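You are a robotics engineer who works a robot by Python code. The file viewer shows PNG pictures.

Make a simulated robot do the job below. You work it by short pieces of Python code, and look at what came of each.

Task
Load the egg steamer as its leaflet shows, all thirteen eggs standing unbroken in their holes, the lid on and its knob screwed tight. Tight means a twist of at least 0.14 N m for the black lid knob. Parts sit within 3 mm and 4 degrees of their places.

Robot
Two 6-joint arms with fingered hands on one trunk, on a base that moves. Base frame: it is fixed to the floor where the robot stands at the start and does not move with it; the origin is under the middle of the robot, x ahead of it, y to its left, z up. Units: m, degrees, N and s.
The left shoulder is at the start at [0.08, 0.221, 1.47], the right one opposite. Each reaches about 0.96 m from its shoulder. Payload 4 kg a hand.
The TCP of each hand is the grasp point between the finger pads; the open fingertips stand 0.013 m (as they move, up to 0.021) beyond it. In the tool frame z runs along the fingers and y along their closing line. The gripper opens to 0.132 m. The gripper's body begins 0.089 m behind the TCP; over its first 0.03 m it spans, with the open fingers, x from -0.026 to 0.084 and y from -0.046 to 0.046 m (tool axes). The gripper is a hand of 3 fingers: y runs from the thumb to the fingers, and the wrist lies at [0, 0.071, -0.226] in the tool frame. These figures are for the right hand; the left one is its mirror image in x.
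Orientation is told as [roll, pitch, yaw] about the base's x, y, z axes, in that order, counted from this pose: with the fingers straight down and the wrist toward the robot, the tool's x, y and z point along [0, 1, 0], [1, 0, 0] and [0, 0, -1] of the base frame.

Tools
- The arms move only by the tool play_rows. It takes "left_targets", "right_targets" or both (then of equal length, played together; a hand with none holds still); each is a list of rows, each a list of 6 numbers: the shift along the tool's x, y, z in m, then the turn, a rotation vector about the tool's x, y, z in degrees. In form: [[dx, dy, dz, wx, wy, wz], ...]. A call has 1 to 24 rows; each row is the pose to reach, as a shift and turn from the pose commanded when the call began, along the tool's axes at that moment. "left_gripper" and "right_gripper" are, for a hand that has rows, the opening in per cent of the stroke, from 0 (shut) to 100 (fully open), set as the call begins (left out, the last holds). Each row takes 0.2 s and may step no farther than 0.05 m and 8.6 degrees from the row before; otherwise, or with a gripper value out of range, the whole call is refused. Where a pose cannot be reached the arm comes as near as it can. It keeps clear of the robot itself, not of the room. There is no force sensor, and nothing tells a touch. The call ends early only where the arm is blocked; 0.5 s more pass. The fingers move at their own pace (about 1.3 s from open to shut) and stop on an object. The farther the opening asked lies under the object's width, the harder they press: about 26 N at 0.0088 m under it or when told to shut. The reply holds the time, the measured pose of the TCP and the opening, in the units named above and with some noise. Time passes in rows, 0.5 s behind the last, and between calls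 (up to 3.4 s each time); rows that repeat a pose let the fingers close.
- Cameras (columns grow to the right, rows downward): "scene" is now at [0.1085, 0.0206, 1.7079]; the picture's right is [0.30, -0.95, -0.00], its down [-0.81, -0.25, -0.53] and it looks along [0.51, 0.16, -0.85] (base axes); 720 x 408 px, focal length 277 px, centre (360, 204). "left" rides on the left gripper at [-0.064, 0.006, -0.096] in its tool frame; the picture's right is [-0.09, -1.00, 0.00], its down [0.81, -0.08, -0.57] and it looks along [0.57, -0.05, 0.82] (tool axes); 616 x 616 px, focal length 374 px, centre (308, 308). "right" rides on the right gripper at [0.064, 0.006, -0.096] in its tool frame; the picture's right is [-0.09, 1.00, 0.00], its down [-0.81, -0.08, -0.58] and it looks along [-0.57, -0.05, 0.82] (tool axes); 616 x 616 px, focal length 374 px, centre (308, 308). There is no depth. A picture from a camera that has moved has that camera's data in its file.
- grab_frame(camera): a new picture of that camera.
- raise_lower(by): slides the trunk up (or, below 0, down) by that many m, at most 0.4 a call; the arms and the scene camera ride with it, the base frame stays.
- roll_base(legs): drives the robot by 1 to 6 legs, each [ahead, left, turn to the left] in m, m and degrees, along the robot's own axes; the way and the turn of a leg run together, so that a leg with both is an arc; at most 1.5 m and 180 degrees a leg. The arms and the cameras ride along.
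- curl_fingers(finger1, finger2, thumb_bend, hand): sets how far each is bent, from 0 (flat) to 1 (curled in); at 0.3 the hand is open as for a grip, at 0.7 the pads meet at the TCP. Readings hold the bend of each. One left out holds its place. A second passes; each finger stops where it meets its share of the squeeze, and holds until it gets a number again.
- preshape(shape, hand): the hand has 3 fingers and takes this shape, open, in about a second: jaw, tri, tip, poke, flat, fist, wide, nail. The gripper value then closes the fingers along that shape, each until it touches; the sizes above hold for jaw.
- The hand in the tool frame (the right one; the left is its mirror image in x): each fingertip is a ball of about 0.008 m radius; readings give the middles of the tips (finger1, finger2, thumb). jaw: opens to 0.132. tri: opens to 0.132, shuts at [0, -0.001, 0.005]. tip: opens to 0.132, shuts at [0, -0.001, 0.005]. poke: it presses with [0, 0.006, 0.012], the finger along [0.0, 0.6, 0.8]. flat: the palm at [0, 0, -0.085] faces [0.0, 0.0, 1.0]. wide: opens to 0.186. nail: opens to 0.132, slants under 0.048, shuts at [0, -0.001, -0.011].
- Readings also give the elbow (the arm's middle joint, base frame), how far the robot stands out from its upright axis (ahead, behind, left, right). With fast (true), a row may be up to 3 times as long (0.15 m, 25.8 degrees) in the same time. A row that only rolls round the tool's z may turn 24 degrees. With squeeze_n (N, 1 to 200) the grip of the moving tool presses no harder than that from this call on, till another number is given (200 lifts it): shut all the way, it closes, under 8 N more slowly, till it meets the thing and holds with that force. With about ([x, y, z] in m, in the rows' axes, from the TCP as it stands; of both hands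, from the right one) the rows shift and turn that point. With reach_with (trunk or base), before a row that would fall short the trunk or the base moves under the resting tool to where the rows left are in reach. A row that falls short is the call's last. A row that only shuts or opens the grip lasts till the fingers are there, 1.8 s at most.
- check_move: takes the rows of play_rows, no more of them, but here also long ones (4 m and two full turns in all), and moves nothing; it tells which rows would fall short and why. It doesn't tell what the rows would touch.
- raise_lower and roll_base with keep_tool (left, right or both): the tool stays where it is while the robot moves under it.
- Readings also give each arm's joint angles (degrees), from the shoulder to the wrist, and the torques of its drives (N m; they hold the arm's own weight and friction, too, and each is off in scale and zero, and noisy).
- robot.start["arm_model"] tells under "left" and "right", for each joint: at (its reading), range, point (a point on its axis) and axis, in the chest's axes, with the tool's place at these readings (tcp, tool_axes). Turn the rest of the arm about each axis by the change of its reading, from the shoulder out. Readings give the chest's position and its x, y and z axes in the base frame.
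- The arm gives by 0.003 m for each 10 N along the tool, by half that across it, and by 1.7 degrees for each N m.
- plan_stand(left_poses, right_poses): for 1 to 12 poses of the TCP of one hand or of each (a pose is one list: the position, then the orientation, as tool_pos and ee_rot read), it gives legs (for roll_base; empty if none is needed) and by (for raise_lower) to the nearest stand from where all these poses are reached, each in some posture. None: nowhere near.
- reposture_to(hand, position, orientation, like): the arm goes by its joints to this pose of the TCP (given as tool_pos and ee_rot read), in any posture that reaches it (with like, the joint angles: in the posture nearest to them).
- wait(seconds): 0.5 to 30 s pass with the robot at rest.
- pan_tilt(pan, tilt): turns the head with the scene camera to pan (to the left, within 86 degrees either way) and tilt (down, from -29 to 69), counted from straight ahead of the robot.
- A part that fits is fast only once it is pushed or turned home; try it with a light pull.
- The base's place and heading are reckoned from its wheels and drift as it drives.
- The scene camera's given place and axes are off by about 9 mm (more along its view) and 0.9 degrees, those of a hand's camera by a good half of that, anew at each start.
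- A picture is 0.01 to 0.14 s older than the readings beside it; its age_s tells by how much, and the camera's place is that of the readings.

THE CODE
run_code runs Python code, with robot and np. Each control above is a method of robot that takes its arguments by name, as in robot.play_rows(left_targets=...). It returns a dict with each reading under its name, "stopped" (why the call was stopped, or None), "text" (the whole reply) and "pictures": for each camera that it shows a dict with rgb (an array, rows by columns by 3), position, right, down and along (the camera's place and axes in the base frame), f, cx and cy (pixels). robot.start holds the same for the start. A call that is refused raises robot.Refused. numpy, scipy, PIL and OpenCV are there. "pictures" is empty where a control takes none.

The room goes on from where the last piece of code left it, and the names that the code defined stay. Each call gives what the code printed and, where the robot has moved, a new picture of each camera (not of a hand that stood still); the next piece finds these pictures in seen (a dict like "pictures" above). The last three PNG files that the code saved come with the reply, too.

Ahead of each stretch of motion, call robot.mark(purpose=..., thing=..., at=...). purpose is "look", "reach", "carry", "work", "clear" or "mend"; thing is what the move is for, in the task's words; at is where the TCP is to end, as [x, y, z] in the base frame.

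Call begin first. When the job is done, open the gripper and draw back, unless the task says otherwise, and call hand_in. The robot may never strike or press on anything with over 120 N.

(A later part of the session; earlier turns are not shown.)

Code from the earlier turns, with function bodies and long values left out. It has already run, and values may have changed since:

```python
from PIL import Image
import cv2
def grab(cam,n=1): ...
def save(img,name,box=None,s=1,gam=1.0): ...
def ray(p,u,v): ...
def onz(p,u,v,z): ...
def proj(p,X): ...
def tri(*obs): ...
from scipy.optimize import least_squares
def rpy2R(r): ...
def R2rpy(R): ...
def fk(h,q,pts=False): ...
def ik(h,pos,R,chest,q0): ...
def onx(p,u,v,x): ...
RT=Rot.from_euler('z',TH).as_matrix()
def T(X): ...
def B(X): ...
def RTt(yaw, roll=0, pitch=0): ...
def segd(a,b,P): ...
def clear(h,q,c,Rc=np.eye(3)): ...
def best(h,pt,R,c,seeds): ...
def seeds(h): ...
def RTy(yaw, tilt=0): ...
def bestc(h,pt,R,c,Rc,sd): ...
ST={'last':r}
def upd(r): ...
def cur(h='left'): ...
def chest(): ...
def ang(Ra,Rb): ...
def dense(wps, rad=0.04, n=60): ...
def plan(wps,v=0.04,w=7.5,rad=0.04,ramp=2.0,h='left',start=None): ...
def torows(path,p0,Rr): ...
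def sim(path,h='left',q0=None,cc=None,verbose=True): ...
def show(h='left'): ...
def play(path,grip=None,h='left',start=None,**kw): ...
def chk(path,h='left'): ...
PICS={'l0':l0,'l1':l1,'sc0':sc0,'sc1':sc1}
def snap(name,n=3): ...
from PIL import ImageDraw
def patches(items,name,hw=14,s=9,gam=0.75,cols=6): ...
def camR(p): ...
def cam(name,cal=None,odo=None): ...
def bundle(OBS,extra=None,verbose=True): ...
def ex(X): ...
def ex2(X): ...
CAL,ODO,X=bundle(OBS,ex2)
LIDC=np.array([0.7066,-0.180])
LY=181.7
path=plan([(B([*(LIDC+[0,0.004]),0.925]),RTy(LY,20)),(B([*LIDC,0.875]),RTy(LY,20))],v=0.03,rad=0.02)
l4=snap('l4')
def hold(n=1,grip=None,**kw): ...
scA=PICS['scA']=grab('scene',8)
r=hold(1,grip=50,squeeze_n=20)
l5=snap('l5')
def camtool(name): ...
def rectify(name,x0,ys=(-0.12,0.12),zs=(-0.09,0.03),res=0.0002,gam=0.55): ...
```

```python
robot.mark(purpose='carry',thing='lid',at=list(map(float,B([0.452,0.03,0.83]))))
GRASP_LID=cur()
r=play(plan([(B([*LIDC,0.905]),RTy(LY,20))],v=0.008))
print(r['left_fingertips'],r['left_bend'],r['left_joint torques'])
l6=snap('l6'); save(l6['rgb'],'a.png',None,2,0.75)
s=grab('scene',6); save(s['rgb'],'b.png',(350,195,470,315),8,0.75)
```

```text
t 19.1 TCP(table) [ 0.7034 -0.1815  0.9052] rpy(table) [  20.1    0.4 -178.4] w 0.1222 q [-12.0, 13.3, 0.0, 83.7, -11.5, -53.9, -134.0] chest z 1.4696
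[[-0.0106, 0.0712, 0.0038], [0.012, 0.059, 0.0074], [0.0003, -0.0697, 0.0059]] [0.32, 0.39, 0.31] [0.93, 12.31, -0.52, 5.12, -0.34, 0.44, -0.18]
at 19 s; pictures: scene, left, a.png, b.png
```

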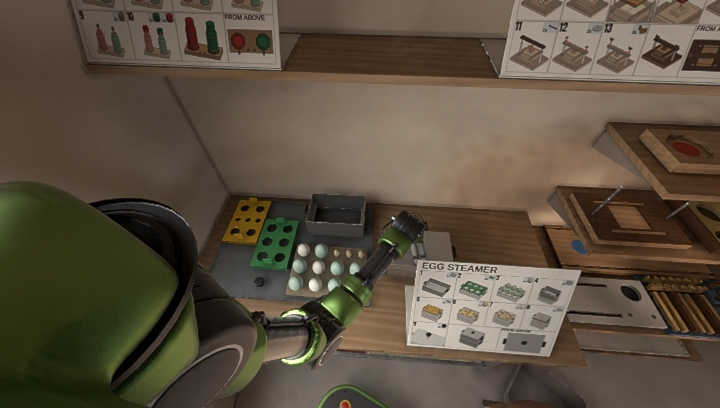

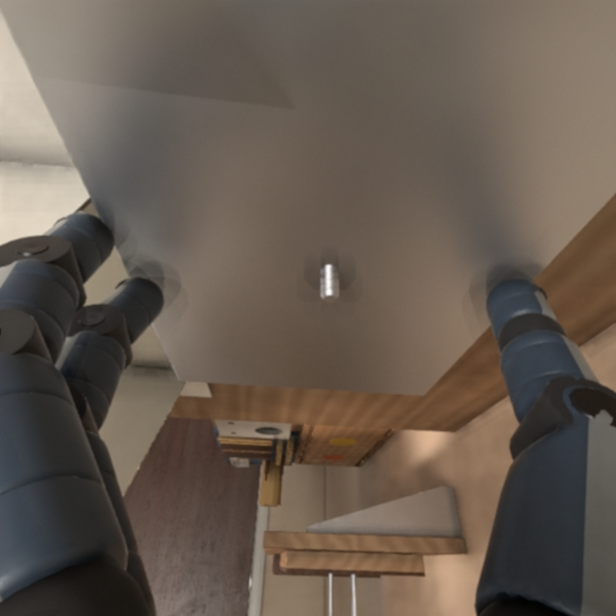

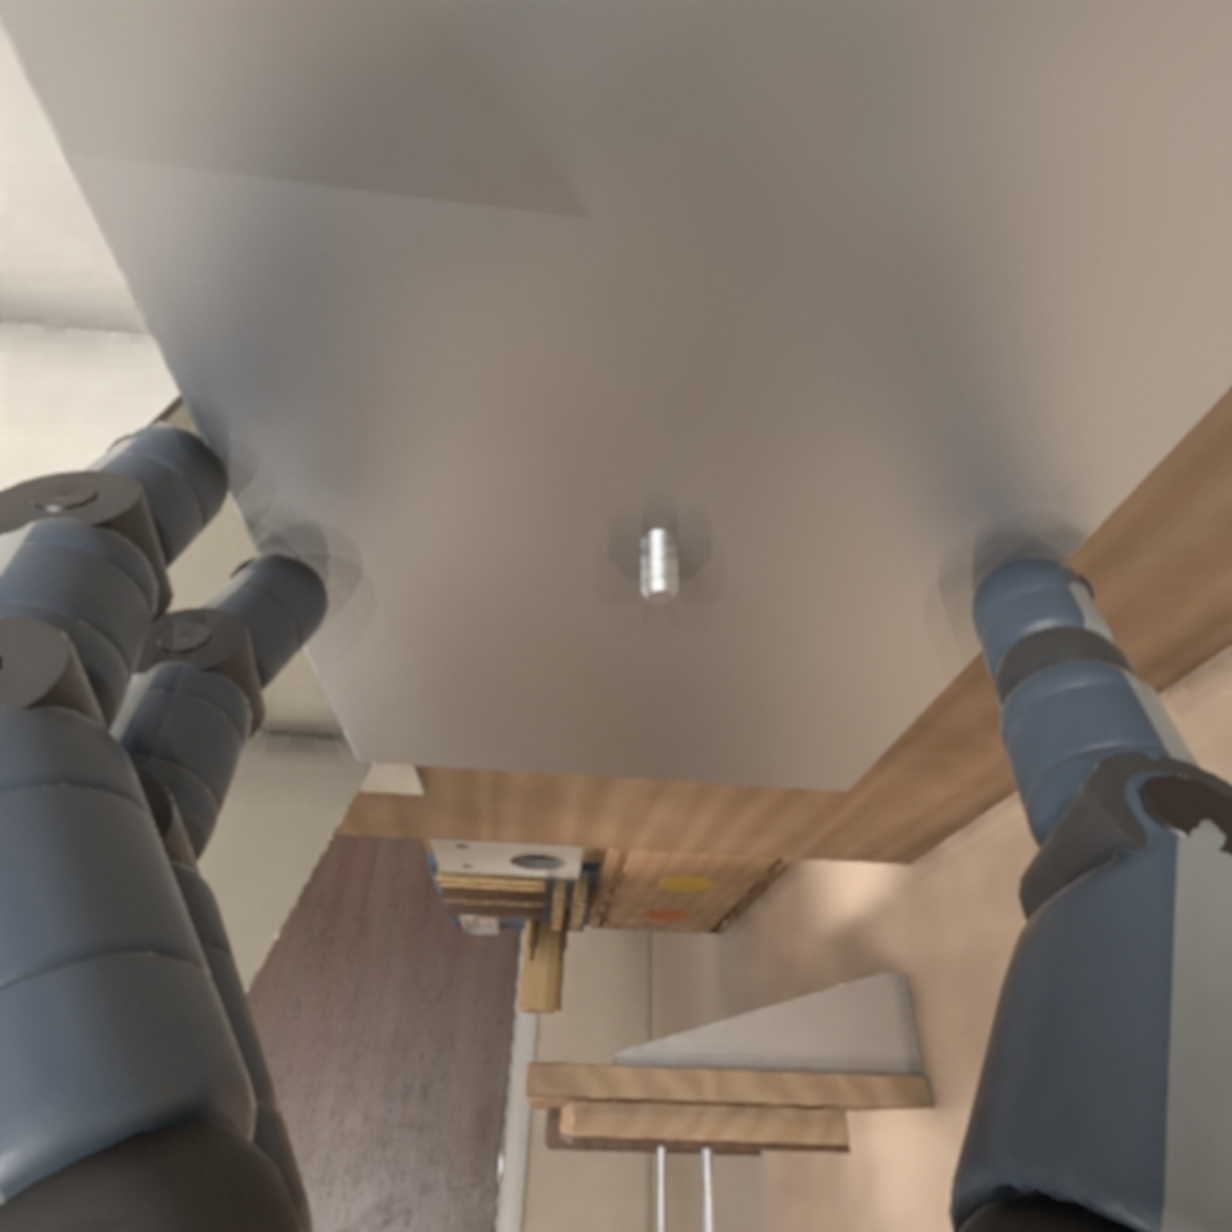

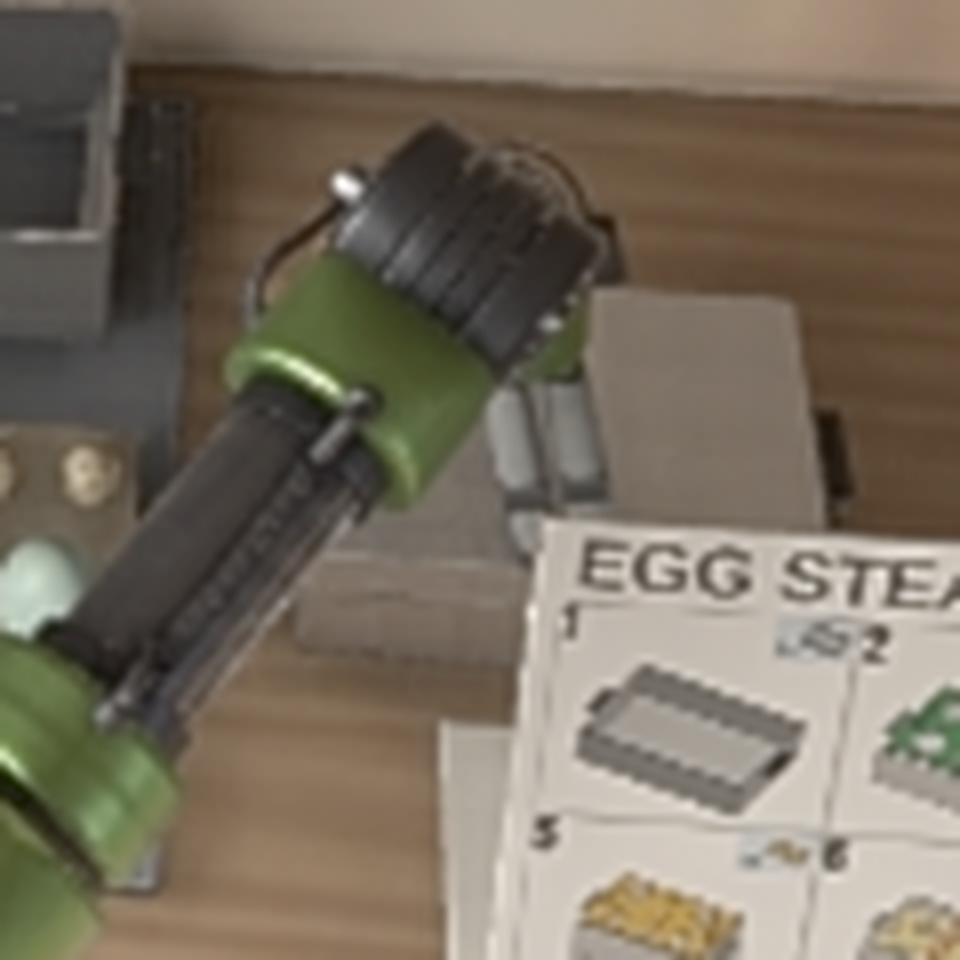

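```python
save(PICS['l2']['rgb'],'a.png',(90,70,230,210),9,0.55)
save(PICS['l5']['rgb'],'b.png',(280,325,360,410),12,0.8)
c2=cam('l2');c3=cam('l3');c4=cam('l4');c5=cam('l5');c6=cam('l6')
print('stud base',[onz(c,*uv,0.8893) for c,uv in ((c4,(316,343)),(c5,(321,356)),(c6,(329,270)))])
print('NR',[onz(c,*uv,0.8893) for c,uv in ((c3,(213.5,326.5)),(c4,(162,431)),(c5,(161,440)),(c6,(179,379)))])
print('FR',[onz(c,*uv,0.8893) for c,uv in ((c3,(380,337.5)),(c4,(426,447)),(c5,(431,452)),(c6,(425,395.5)))])
print('handle top inner',tri((c2,116,120),(c3,275.5,25)),tri((c2,170,176),(c3,383.5,36)))
```

```text
stud base [array([ 0.7075, -0.185 ,  0.8893]), array([ 0.7087, -0.1829,  0.8893]), array([ 0.7092, -0.1836,  0.8893])]
NR [array([ 0.6377, -0.2915,  0.8893]), array([ 0.6379, -0.3007,  0.8893]), array([ 0.6394, -0.2932,  0.8893]), array([ 0.64  , -0.2913,  0.8893])]
FR [array([ 0.7812, -0.2867,  0.8893]), array([ 0.785 , -0.2927,  0.8893]), array([ 0.7835, -0.2843,  0.8893]), array([ 0.7848, -0.2899,  0.8893])]
handle top inner (array([ 0.683 , -0.0722,  0.8791]), [0.0002, 0.0002]) (array([ 0.7253, -0.0701,  0.8803]), [0.0005, 0.0005])
at 19 s; pictures: a.png, b.png
```

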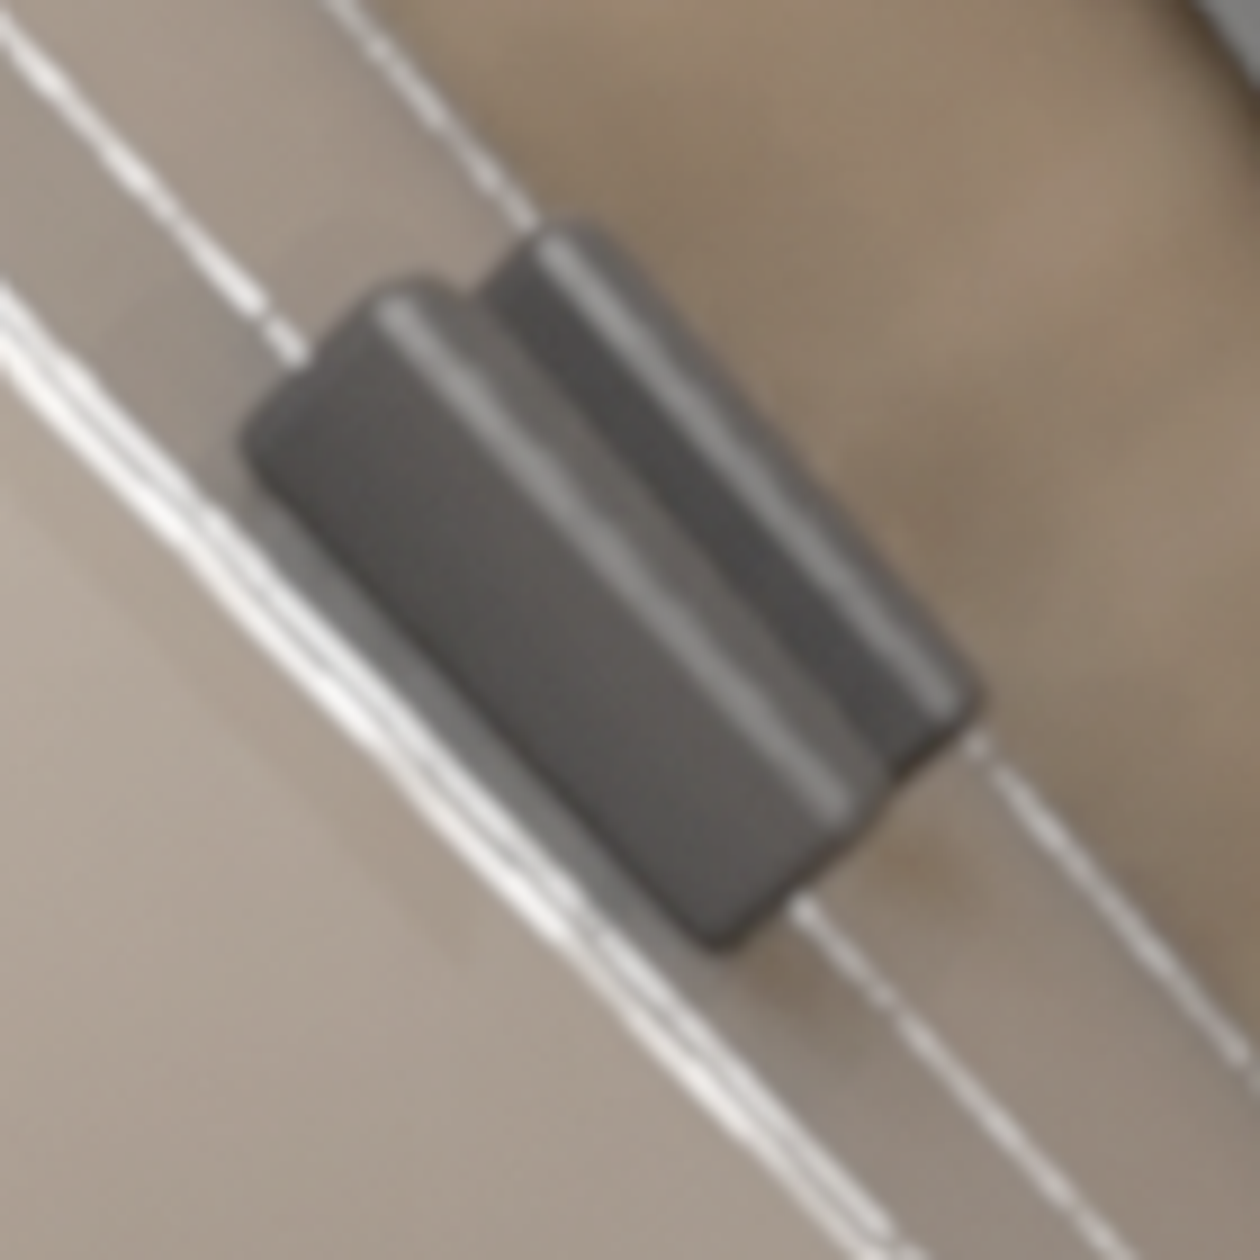

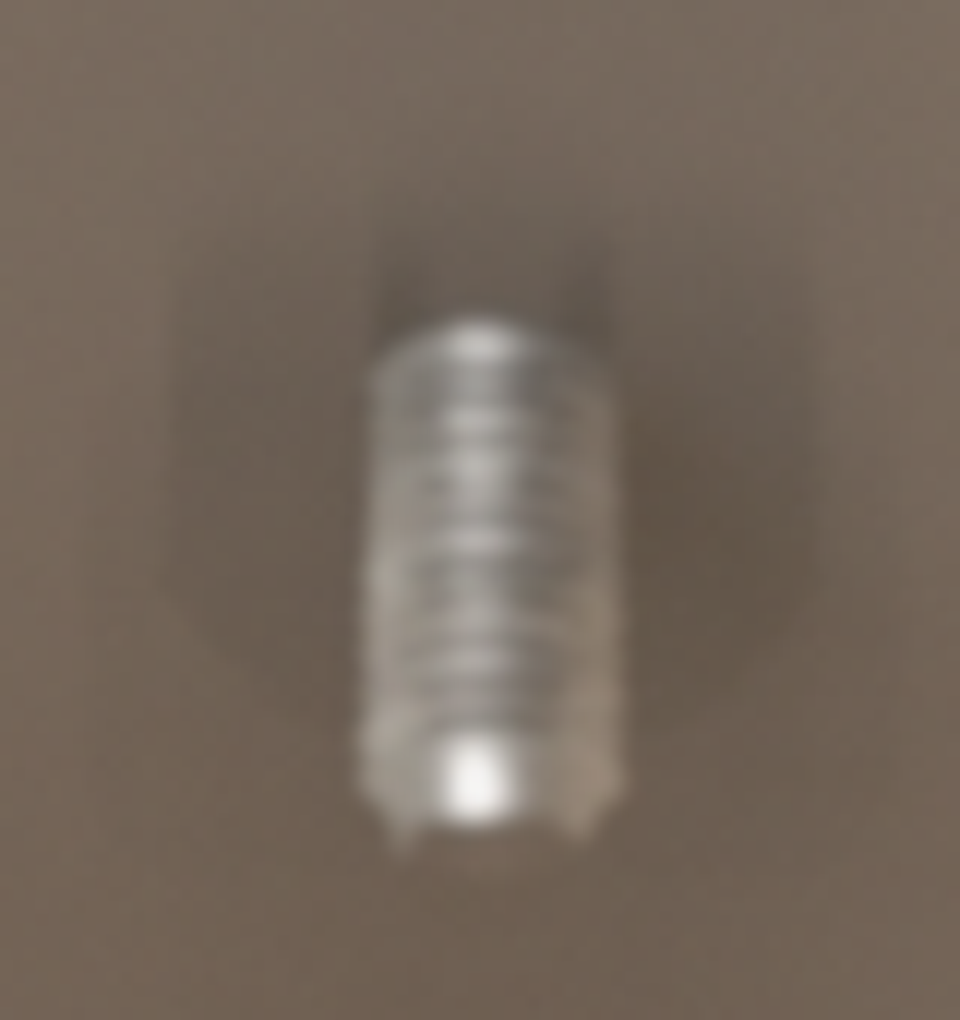

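```python
robot.mark(purpose='mend',thing='lid',at=list(map(float,B([0.707,-0.181,0.902]))))
r=play(plan([(B([0.706,-0.17,0.94]),RTy(LY,20)),(B([0.70,-0.09,0.985]),RTy(LY+5,15))],v=0.035),grip=70)
r=upd(robot.preshape(shape='tip',hand='left')); print(r['left_fingertips'],r['left_bend'])
l7=snap('l7')
path=plan([(B([0.69,-0.02,1.01]),RTy(LY+25,10))]); sim(path)
r=play(path,grip=5); print(r['left_fingertips'],r['left_bend'])
l8=snap('l8'); save(l8['rgb'],'a.png',None,2,0.75)
Image.fromarray(rectify('l8',0)).save('b.png')
```

```text
t 21.1 TCP(table) [ 0.704  -0.0864  0.982 ] rpy(table) [  14.7   -0.5 -173.3] w 0.1308 q [-4.8, 9.7, 0.0, 102.7, -11.3, -72.0, -141.6] chest z 1.4697
[[-0.0123, 0.0745, 0.0052], [0.0123, 0.0737, 0.0056], [0.0003, -0.0752, 0.0042]] [0.3, 0.3, 0.27]
rows 5 err 0.0 leaflet clear 0.11 jump 5 qend [  -3.    8.    0.  111.  -25.  -86. -130.] min [  -5.    8.    0.  103.  -25.  -86. -141.] max [  -3.   10.    0.  111.  -13.  -74. -130.]
t 23.6 TCP(table) [ 0.6889 -0.0217  1.0108] rpy(table) [  10.1    0.2 -153.2] w 0.0347 q [-3.8, 7.3, 0.0, 111.4, -25.6, -85.5, -129.5] chest z 1.4697
[[-0.0122, 0.0245, 0.0046], [0.012, 0.0244, 0.005], [-0.0007, -0.0274, 0.0041]] [0.6, 0.6, 0.59]
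at 24 s; pictures: scene, left, a.png, b.png
```

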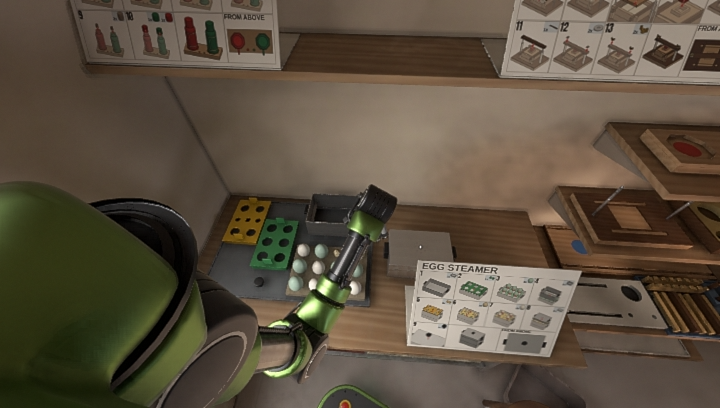

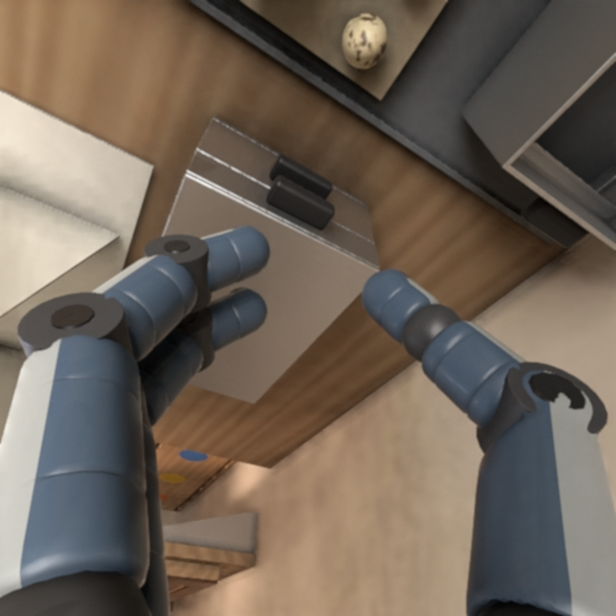

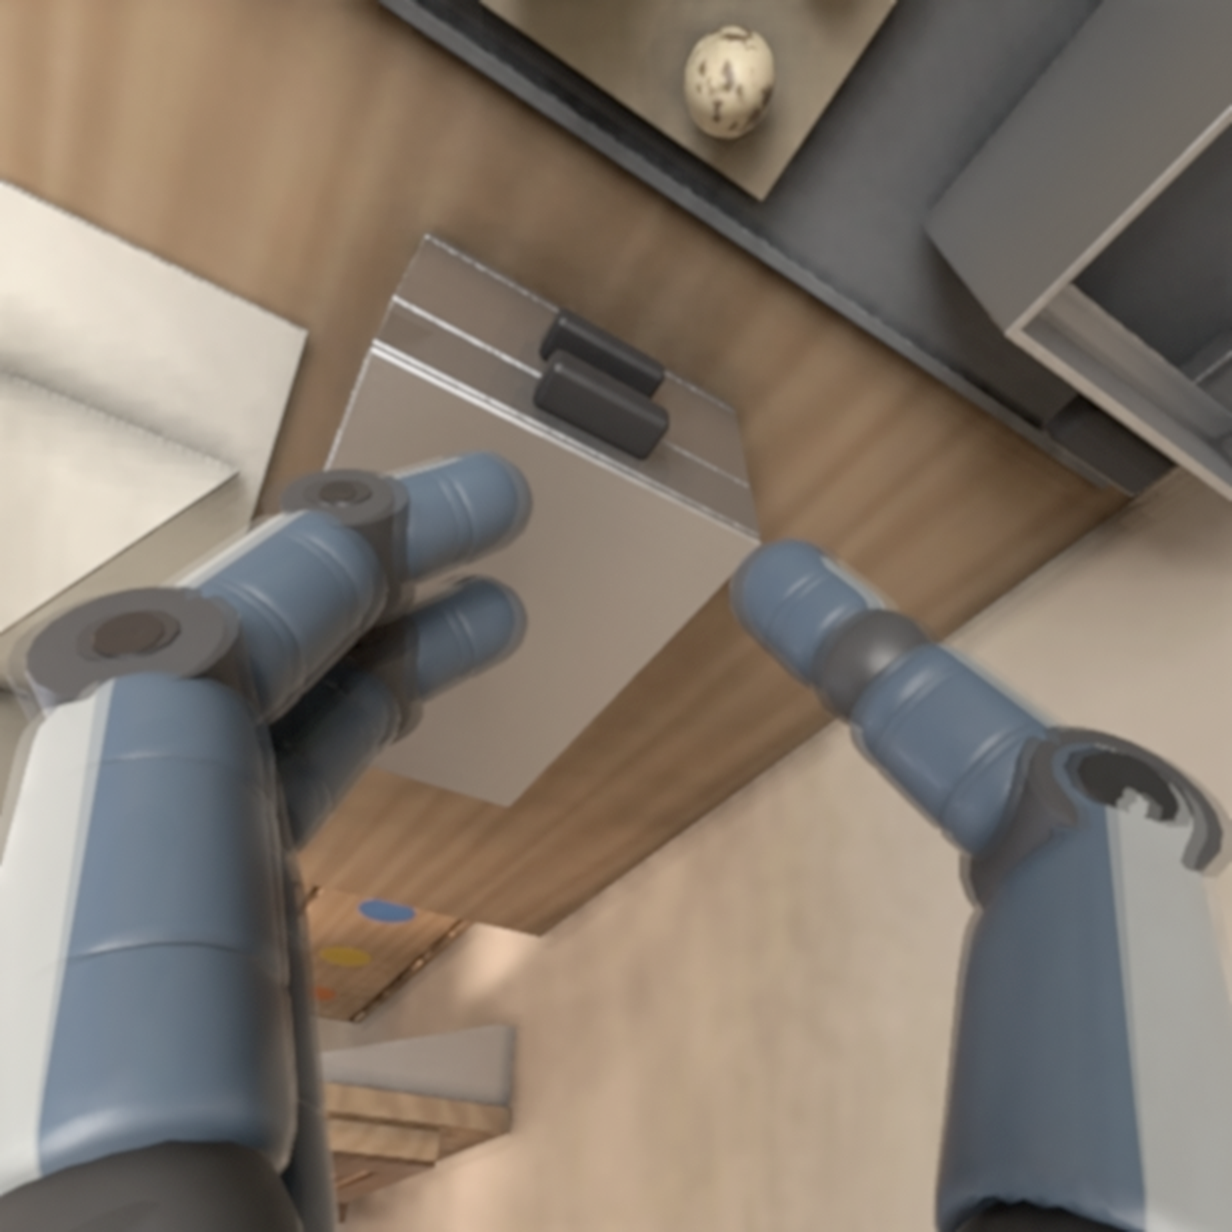

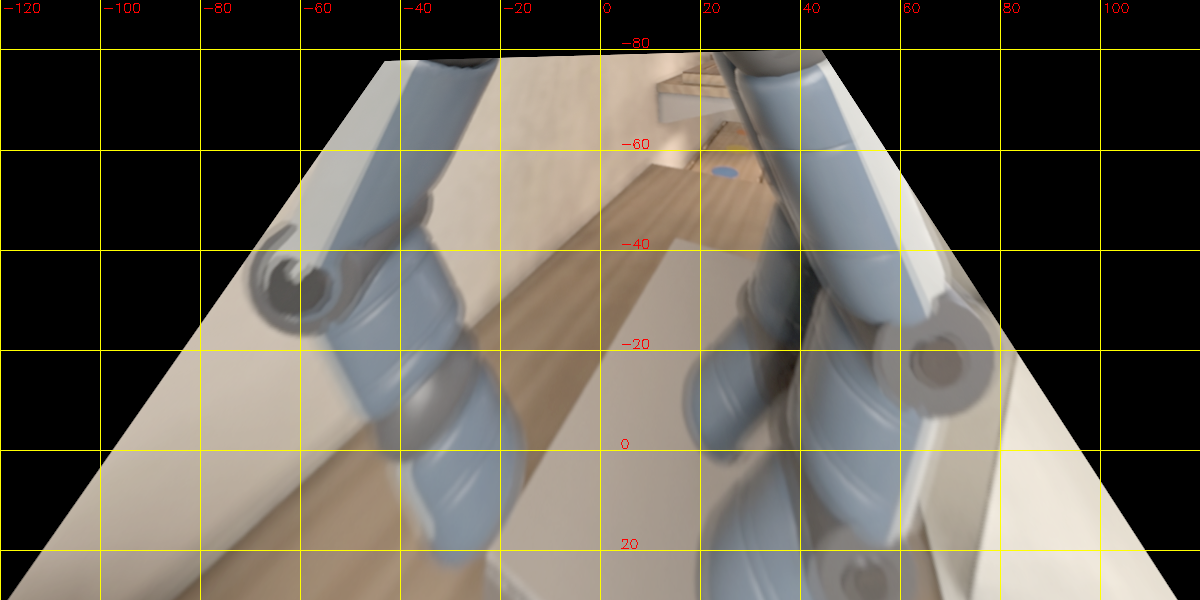

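```python
l9=snap('l9'); print(ST['last']['left_width'])
save(PICS['l7']['rgb'],'b.png',None,2,0.75)
new2=[('l9','lidNL',186,173.5),('l9','lidFL',380,271.5),('l9','lidFR',254.5,403.5),('l9','panNLb',213.5,117),('l9','panFLb',369,206),('l9','seamN',197,148),('l9','tNR',502.5,166.5),('l9','tNRb',462.5,115),('l9','bFR',380.5,100.5),('l9','foot',154.5,165.5),('l9','tabFR',271,467.5),('l9','trayFR',566,249)]
patches(new2,'a.png')
```

```text
0.0347
at 24 s; pictures: b.png, a.png
```

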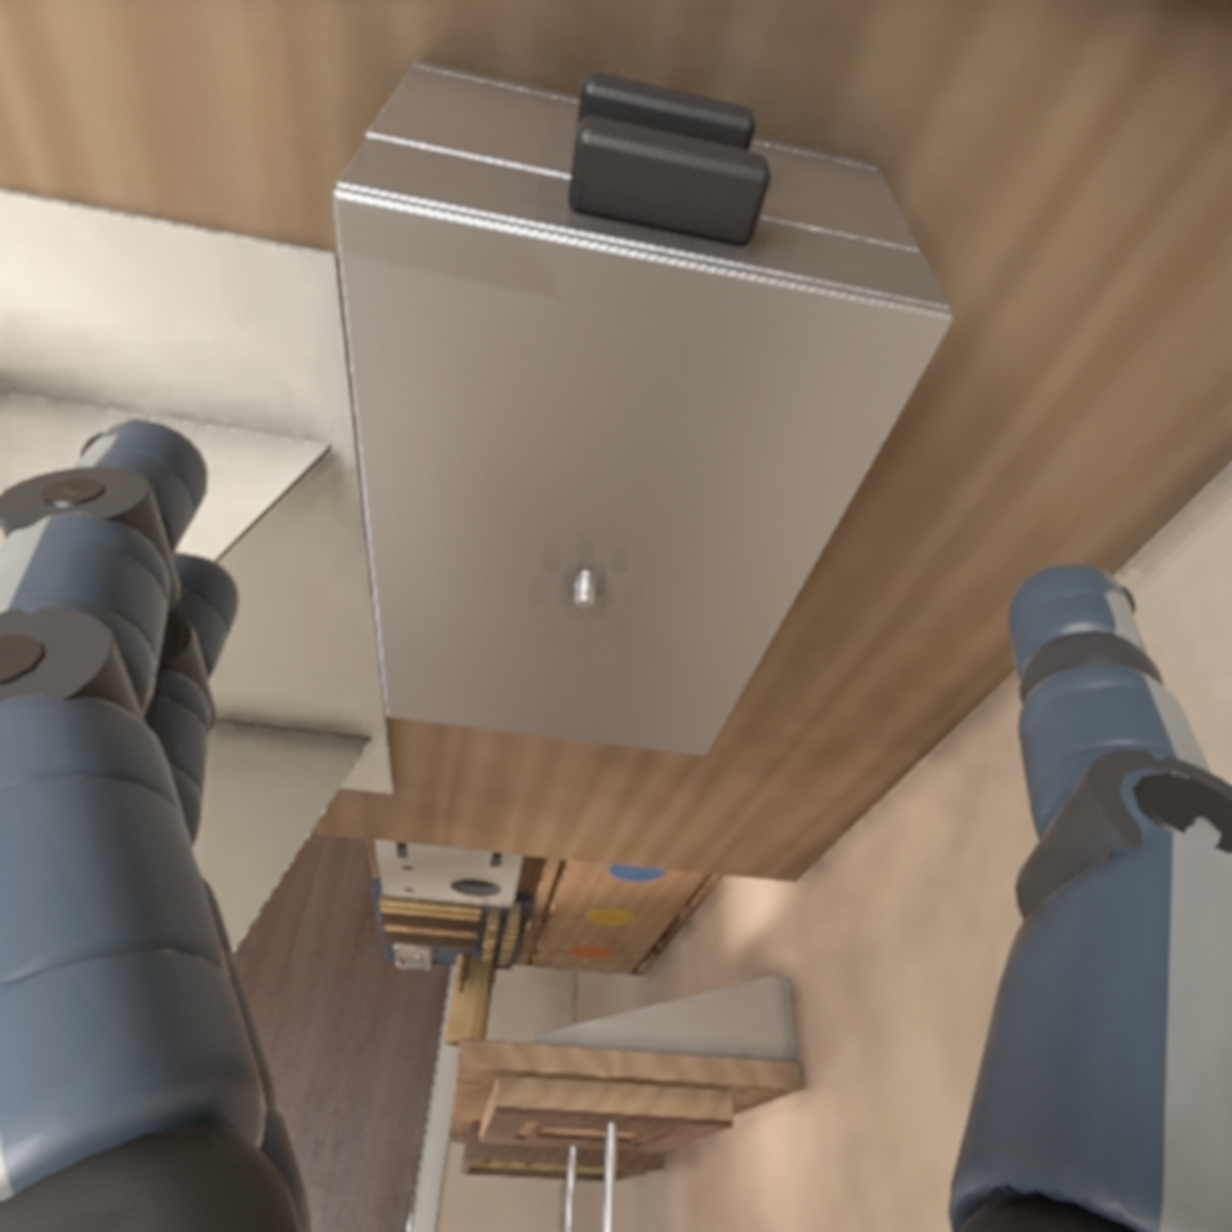

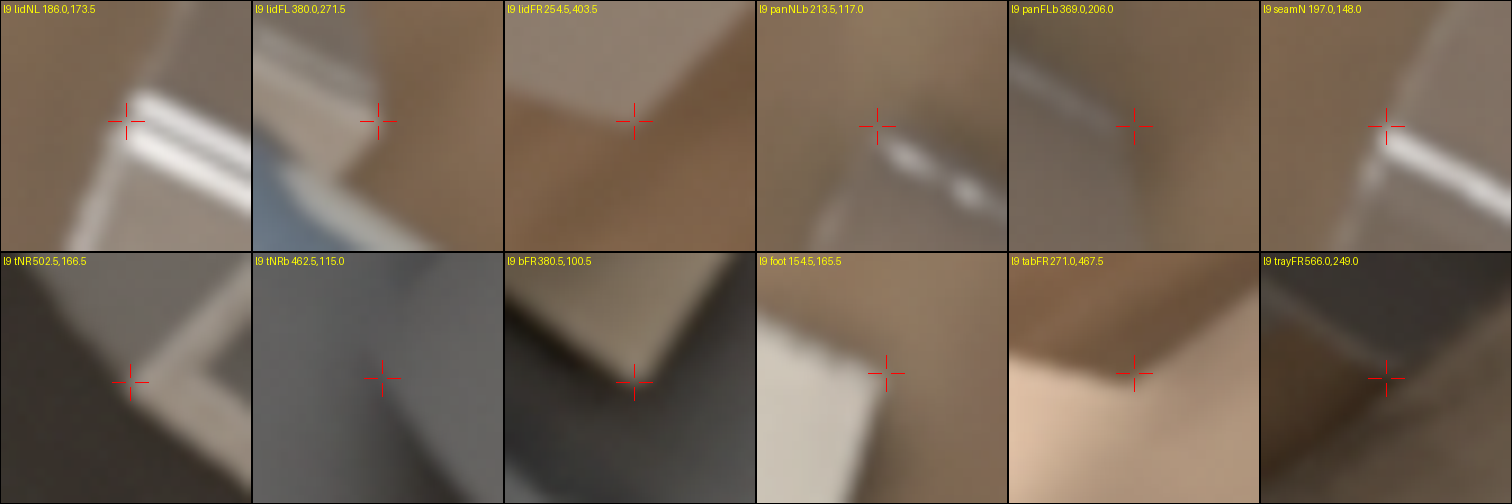

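```python
def box(c,yaw,du,dv,z):
    a=np.radians(yaw); return np.array([c[0]+du*np.cos(a)-dv*np.sin(a),c[1]+du*np.sin(a)+dv*np.cos(a),z])
SG={'NL':(-1,1),'NR':(-1,-1),'FL':(1,1),'FR':(1,-1)}
PAR=dict(W=0.142,L=0.212,zt=0.802,zs=0.854,zl=0.889,Au=0.706,Av=-0.18,Ay=1.7,Bu=0.708,Bv=-0.18,By=1.7,Tu=0.846,Tv=0.135,Ty=1.7,Tz=0.898,Tb=0.81,hs=0.012)
def mpt(P,lab):
    if lab in FREE: return np.array([P[lab+k] for k in '012'])
    o,cn,zz=lab.split('.')
    if cn=='C': a=b=0
    else: a,b=SG[cn]
    z=P['zl']+P['hs'] if zz=='top' else P[zz]
    return box((P[o+'u'],P[o+'v']),P[o+'y'],a*P['W']/2,b*P['L']/2,z)
FREE={}
def addfree(l,X):
    FREE[l]=1
    for k in range(3): PAR[l+str(k)]=float(X[k])
for l in ('bFL','bFR','gtabL','gtabR'): addfree(l,X[l])
addfree('tabFR',[0.98,-0.65,0.802]); addfree('trayFR',[0.96,-0.02,0.81])
MO=[('l0','T.FL.Tz',144,348.5),('l0','T.NL.Tz',313,417),('l1','T.NR.Tz',165,375.5),('l1','T.NL.Tz',407,303),('l1','T.FL.Tz',436.5,415.5),('l1','T.FR.Tz',240.5,460),('l2','T.NR.Tz',339,167.5),('l2','T.FR.Tz',440.5,318.5),
('l0','bFL',431,401.8),('l1','bFL',409,188.5),('l1','bFR',138.2,287.5),('l2','bFR',265.5,90.5),('l9','bFR',381,101),('l0','gtabR',297,456),('l0','gtabL',301,479),('l1','gtabR',523.5,277.5),('l1','gtabL',564.5,263),
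('l1','T.NR.Tb',193,315),('l2','T.NR.Tb',333,136),('l9','T.NR.Tb',462,115.5),('l9','T.NR.Tz',502,167),
('l2','A.NL.zl',25.5,40),('l2','A.FL.zl',217.5,243),('l2','A.NL.zs',59,38),('l2','A.FL.zs',226.5,222),('l2','A.NL.zt',101.5,36.5),('l2','A.FL.zt',237.5,196.5),
('l3','A.NL.zl',141.3,30),('l3','A.FL.zl',508,66.5),('l3','A.FR.zl',380.5,337.7),('l3','A.NR.zl',213.7,326.5),('l3','A.FL.zs',487.5,30.5),('l3','tabFR',434,401.3),
('l9','B.NL.zl',185.3,174),('l9','B.FL.zl',380.3,271.5),('l9','B.FR.zl',254.3,404),('l9','B.NL.zt',213.5,116.5),('l9','B.FL.zt',369,206),('l9','B.NL.zs',196.3,148),('l9','tabFR',271,468.5),('l9','trayFR',566,249),('l2','trayFR',389,294),
('l7','B.NL.zl',167,96),('l7','B.FL.zl',476,158.5),('l7','B.FR.zl',354,377),('l7','B.NR.zl',193,358),('l7','B.NL.zt',208.5,31.5),('l7','B.FL.zt',439,84),('l7','B.NL.zs',182.5,66.5),('l7','B.FL.zs',459,125.5),('l7','tabFR',399.5,440.5)]
patches([o for o in MO if o[0]=='l7'],'a.png')
def fitmodel(MO,pri=None,fix=(),extra=None,verbose=True,calfree=True):
    global CAL,ODO
    keys=[k for k in PAR if k not in fix]; names=sorted({o[0] for o in MO}); nk=len(keys)
    sc=np.array([0.1 if k[-1]=='y' else 0.001 for k in keys]); k0=np.array([PAR[k] for k in keys])
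    def un(x):
        P=dict(PAR); P.update(zip(keys,x[9:9+nk])); C={}
        for i,n in enumerate(names):
            d=x[9+nk+6*i:15+nk+6*i]; C[n]=cam(n,x[:6]+d,x[6:9])
        return P,C
    def f(x):
        P,C=un(x)
        res=np.concatenate([(proj(C[o[0]],mpt(P,o[1]))-o[2:4])/0.6 for o in MO])
        d=x[9+nk:].reshape(-1,6)
        res=np.r_[res,x[:3]/0.004,x[3:6]/0.4,x[6:8]/0.003,x[8]/0.3,(d/np.r_[[0.0004]*3,[0.08]*3]).ravel(),(x[9:9+nk]-k0)/sc/50]
        if extra: res=np.r_[res,extra(P)]
        return res
    xs=np.r_[[.001]*3,[.1]*3,.001,.001,.1,sc,np.tile(np.r_[[.001]*3,[.1]*3],len(names))]
    s=least_squares(f,np.r_[CAL,ODO,k0,np.zeros(6*len(names))],x_scale=xs,loss='soft_l1',f_scale=2,max_nfev=15)
    sd=np.sqrt(np.diag(np.linalg.inv(s.jac.T@s.jac))); P,C=un(s.x); PAR.update(P); CAL=s.x[:6]; ODO=s.x[6:9]
    if verbose:
        print('cal',CAL,'sd',sd[:6],'odo',ODO); print({k:(round(P[k],4),round(sd[9+i],4)) for i,k in enumerate(keys)})
        for o in MO:
            e=proj(C[o[0]],mpt(P,o[1]))-o[2:4]
            if abs(e).max()>1.0: print(o,e.round(1))
fitmodel(MO,extra=lambda P:[(P['tabFR2']-P['zt'])/0.001])
c9=cam('l9'); print('foot',onz(c9,154.5,165.5,PAR['zt']+0.002)); print('table far edge',[onz(c9,*uv,PAR['zt']) for uv in ((400,361),(520,280))],[onz(cam('l2'),*uv,PAR['zt']) for uv in ((113,460),(420,299))])
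```

```text
cal [-0.0015 -0.0034 -0.0021 -0.7015 -0.0837 -0.1778] sd [0.0008 0.0014 0.0014 0.1014 0.1586 0.1691] odo [-0.0002 -0.0019  0.2865]
{'W': (np.float64(0.1429), np.float64(0.001)), 'L': (np.float64(0.2147), np.float64(0.0014)), 'zt': (np.float64(0.7972), np.float64(0.0033)), 'zs': (np.float64(0.8534), np.float64(0.003)), 'zl': (np.float64(0.8875), np.float64(0.0027)), 'Au': (np.float64(0.7079), np.float64(0.0008)), 'Av': (np.float64(-0.1813), np.float64(0.0013)), 'Ay': (np.float64(1.6319), np.float64(0.2317)), 'Bu': (np.float64(0.7077), np.float64(0.0009)), 'Bv': (np.float64(-0.1812), np.float64(0.0013)), 'By': (np.float64(1.5982), np.float64(0.2312)), 'Tu': (np.float64(0.8477), np.float64(0.0014)), 'Tv': (np.float64(0.135), np.float64(0.0014)), 'Ty': (np.float64(1.7191), np.float64(0.2852)), 'Tz': (np.float64(0.8944), np.float64(0.0027)), 'Tb': (np.float64(0.8094), np.float64(0.0033)), 'hs': (np.float64(0.012), np.float64(0.05)), 'bFL0': (np.float64(0.7166), np.float64(0.0017)), 'bFL1': (np.float64(0.2687), np.float64(0.0019)), 'bFL2': (np.float64(0.821), np.float64(0.0033)), 'bFR0': (np.float64(0.7245), np.float64(0.0009)), 'bFR1': (np.float64(0.0032), np.float64(0.0008)), 'bFR2': (np.float64(0.8211), np.float64(0.0033)), 'gtabL0': (np.float64(0.8029), np.float64(0.0021)), 'gtabL1': (np.float64(0.3707), np.float64(0.0027)), 'gtabL2': (np.float64(0.8602), np.float64(0.0031)), 'gtabR0': (np.float64(0.8053), np.float64(0.002)), 'gtabR1': (np.float64(0.3386), np.float64(0.0025)), 'gtabR2': (np.float64(0.8615), np.float64(0.003)), 'tabFR0': (np.float64(0.9862), np.float64(0.0037)), 'tabFR1': (np.float64(-0.6462), np.float64(0.0055)), 'tabFR2': (np.float64(0.7973), np.float64(0.0035)), 'trayFR0': (np.float64(0.9251), np.float64(0.0041)), 'trayFR1': (np.float64(-0.0004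), np.float64(0.0015)), 'trayFR2': (np.float64(0.8318), np.float64(0.0054))}
('l0', 'T.FL.Tz', 144, 348.5) [-0.1  1.2]
('l1', 'T.FL.Tz', 436.5, 415.5) [ 1.6 -0.4]
('l2', 'T.FR.Tz', 440.5, 318.5) [-1.3 -0.1]
('l1', 'T.NR.Tb', 193, 315) [-2.7  1.1]
('l9', 'T.NR.Tb', 462, 115.5) [-0.6 -3.2]
('l9', 'T.NR.Tz', 502, 167) [1.8 0.2]
('l2', 'A.NL.zl', 25.5, 40) [-1.1 -0.7]
('l2', 'A.FL.zl', 217.5, 243) [ 0.4 -1.5]
('l2', 'A.NL.zt', 101.5, 36.5) [0.4 1.2]
('l3', 'A.FL.zs', 487.5, 30.5) [0.2 1.2]
('l9', 'B.NL.zl', 185.3, 174) [-1.5 -0.8]
('l9', 'trayFR', 566, 249) [-1.7 -0.7]
('l2', 'trayFR', 389, 294) [ 3.1 -0. ]
('l7', 'B.NL.zl', 167, 96) [-2.1 -0.2]
('l7', 'B.FR.zl', 354, 377) [-1.1  0.1]
('l7', 'B.NL.zs', 182.5, 66.5) [2.  0.5]
foot [ 0.6068 -0.1377  0.7992]
table far edge [array([ 0.9561, -0.2317,  0.7972]), array([ 0.9639, -0.0572,  0.7972])] [array([ 0.9819, -0.5035,  0.7972]), array([0.9705, 0.0173, 0.7972])]
at 24 s; pictures: a.png
```

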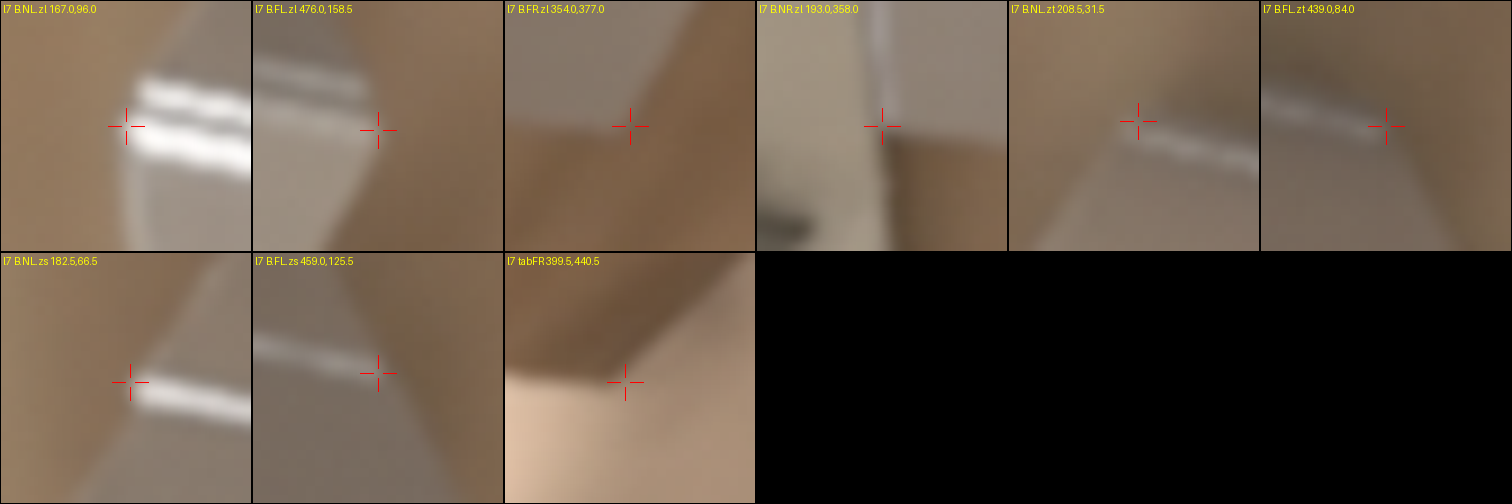

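```python
ftip6=np.array([[-0.0106, 0.0712, 0.0038], [0.012, 0.059, 0.0074], [0.0003, -0.0697, 0.0059]])
tp,tR=PICS['l6']['tool']; print('tips in l6',T(tp+ftip6@tR.T))
MO=[o for o in MO if o[1] not in('trayFR','T.NR.Tb')]
EX=lambda P:[(P['tabFR2']-P['zt'])/0.001,(P['zl']-0.890)/0.001,(P['Au']-P['Bu'])/0.0003,(P['Av']-P['Bv'])/0.0003]
fitmodel(MO,extra=EX)
def overlay(name,polys,fn,box_=None,s=2,gam=0.75,col=(255,0,0),c=None,ret=False):
    img=(255*(PICS[name]['rgb']/255.)**gam).astype(np.uint8); b=box_ or (0,0,img.shape[1],img.shape[0])
    im=Image.fromarray(img).crop(b).resize((int((b[2]-b[0])*s),int((b[3]-b[1])*s)),Image.BICUBIC); d=ImageDraw.Draw(im); c=c or cam(name)
    for P in polys:
        P=np.array(P,float)
        if ((P-c['position'])@c['along']).min()<0.01: continue
        uv=(proj(c,P)-b[:2])*s
        if len(uv)==1: x,y=uv[0]; d.line([x-5,y,x+5,y],fill=col); d.line([x,y-5,x,y+5],fill=col)
        else: d.line([tuple(a) for a in uv],fill=col,width=1)
    if ret: return im
    im.save(fn)
def ballsil(c,X,r,n=48):
    d=np.array(X)-c['position']; D=np.linalg.norm(d); d/=D; a=np.cross(d,[0.3,0.5,0.8]); a/=np.linalg.norm(a); b=np.cross(d,a)
    t=np.linspace(0,2*np.pi,n); rr=r*np.sqrt(1-(r/D)**2)
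    return X-d*r*r/D+rr*(np.cos(t)[:,None]*a+np.sin(t)[:,None]*b)
def circ(X,r,n=48): t=np.linspace(0,2*np.pi,n); return np.array(X)+r*np.c_[np.cos(t),np.sin(t),0*t]
ct=camtool('l6'); print(ct['position'],camtool('l7')['position'],camtool('l3')['position'])
i1=overlay('l6',[ballsil(ct,f,r_) for f,r_ in zip(ftip6,(0.008,0.008,0.009))],None,(0,180,616,360),2.4,0.6,c=ct,ret=True)
ct=camtool('l7'); ft=np.array([[-0.012, 0.0743, 0.005], [0.012, 0.074, 0.005], [0.0, -0.075, 0.0042]])
i2=overlay('l7',[ballsil(ct,f,r_) for f,r_ in zip(ft,(0.008,0.008,0.009))],None,(0,180,616,360),2.4,0.6,c=ct,ret=True)
Image.fromarray(np.vstack([i1,i2])).save('a.png')
ims=[]
for n in ('l4','l5','l6'):
    S_=[PAR['Bu'],PAR['Bv']]; u,v=proj(cam(n),[*S_,PAR['zl']+0.006]).astype(int)
    ims.append(overlay(n,[circ([*S_,PAR['zl']+h],0.003) for h in (0,0.012)],None,(u-25,v-40,u+25,v+40),10,ret=True))
Image.fromarray(np.hstack(ims)).save('b.png')
```

```text
tips in l6 [[ 0.6321 -0.1748  0.8975]
 [ 0.6449 -0.1969  0.902 ]
 [ 0.7732 -0.1818  0.9002]]
cal [-0.0028 -0.0026 -0.0035 -0.7312  0.0726 -0.065 ] sd [0.0007 0.0007 0.001  0.1007 0.15   0.1535] odo [-0.0007 -0.0028  0.3449]
{'W': (np.float64(0.1423), np.float64(0.0006)), 'L': (np.float64(0.2141), np.float64(0.001)), 'zt': (np.float64(0.7999), np.float64(0.0013)), 'zs': (np.float64(0.8559), np.float64(0.0011)), 'zl': (np.float64(0.8899), np.float64(0.0009)), 'Au': (np.float64(0.7071), np.float64(0.0006)), 'Av': (np.float64(-0.1802), np.float64(0.0008)), 'Ay': (np.float64(1.6684), np.float64(0.2104)), 'Bu': (np.float64(0.7072), np.float64(0.0006)), 'Bv': (np.float64(-0.1803), np.float64(0.0008)), 'By': (np.float64(1.5579), np.float64(0.2107)), 'Tu': (np.float64(0.846), np.float64(0.0011)), 'Tv': (np.float64(0.1346), np.float64(0.0012)), 'Ty': (np.float64(1.7402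), np.float64(0.268)), 'Tz': (np.float64(0.897), np.float64(0.0011)), 'Tb': (np.float64(0.8094), np.float64(0.05)), 'hs': (np.float64(0.012), np.float64(0.05)), 'bFL0': (np.float64(0.7153), np.float64(0.0015)), 'bFL1': (np.float64(0.2683), np.float64(0.0015)), 'bFL2': (np.float64(0.8237), np.float64(0.0017)), 'bFR0': (np.float64(0.7237), np.float64(0.0007)), 'bFR1': (np.float64(0.0035), np.float64(0.0008)), 'bFR2': (np.float64(0.8236), np.float64(0.0017)), 'gtabL0': (np.float64(0.8016), np.float64(0.0019)), 'gtabL1': (np.float64(0.3703), np.float64(0.0021)), 'gtabL2': (np.float64(0.8626), np.float64(0.0017)), 'gtabR0': (np.float64(0.804), np.float64(0.0018)), 'gtabR1': (np.float64(0.3382), np.float64(0.0019)), 'gtabR2': (np.float64(0.8639), np.float64(0.0016)), 'tabFR0': (np.float64(0.9865), np.float64(0.0029)), 'tabFR1': (np.float64(-0.6458), np.float64(0.0047)), 'tabFR2': (np.float64(0.7999), np.float64(0.0016)), 'trayFR0': (np.float64(0.9251), np.float64(0.05)), 'trayFR1': (np.float64(-0.0004), np.float64(0.05)), 'trayFR2': (np.float64(0.8318), np.float64(0.05))}
('l0', 'T.FL.Tz', 144, 348.5) [-0.3  1.5]
('l1', 'T.FL.Tz', 436.5, 415.5) [ 1.2 -0.6]
('l2', 'T.FR.Tz', 440.5, 318.5) [-1.2 -0. ]
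('l2', 'A.NL.zl', 25.5, 40) [-1.2 -0.8]
('l2', 'A.FL.zl', 217.5, 243) [ 0.7 -1.3]
('l2', 'A.NL.zt', 101.5, 36.5) [0.3 1.5]
('l3', 'A.FL.zs', 487.5, 30.5) [0.  1.1]
('l9', 'B.NL.zl', 185.3, 174) [-1.1 -0.7]
('l9', 'B.FL.zt', 369, 206) [-1.1 -0.8]
('l7', 'B.NL.zl', 167, 96) [-1.5 -0.2]
('l7', 'B.FR.zl', 354, 377) [-1.3 -0. ]
('l7', 'B.NL.zs', 182.5, 66.5) [2.3 0.5]
[-0.0691  0.0084 -0.098 ] [-0.068   0.0103 -0.0969] [-0.069   0.0096 -0.0977]
at 24 s; pictures: a.png, b.png
```

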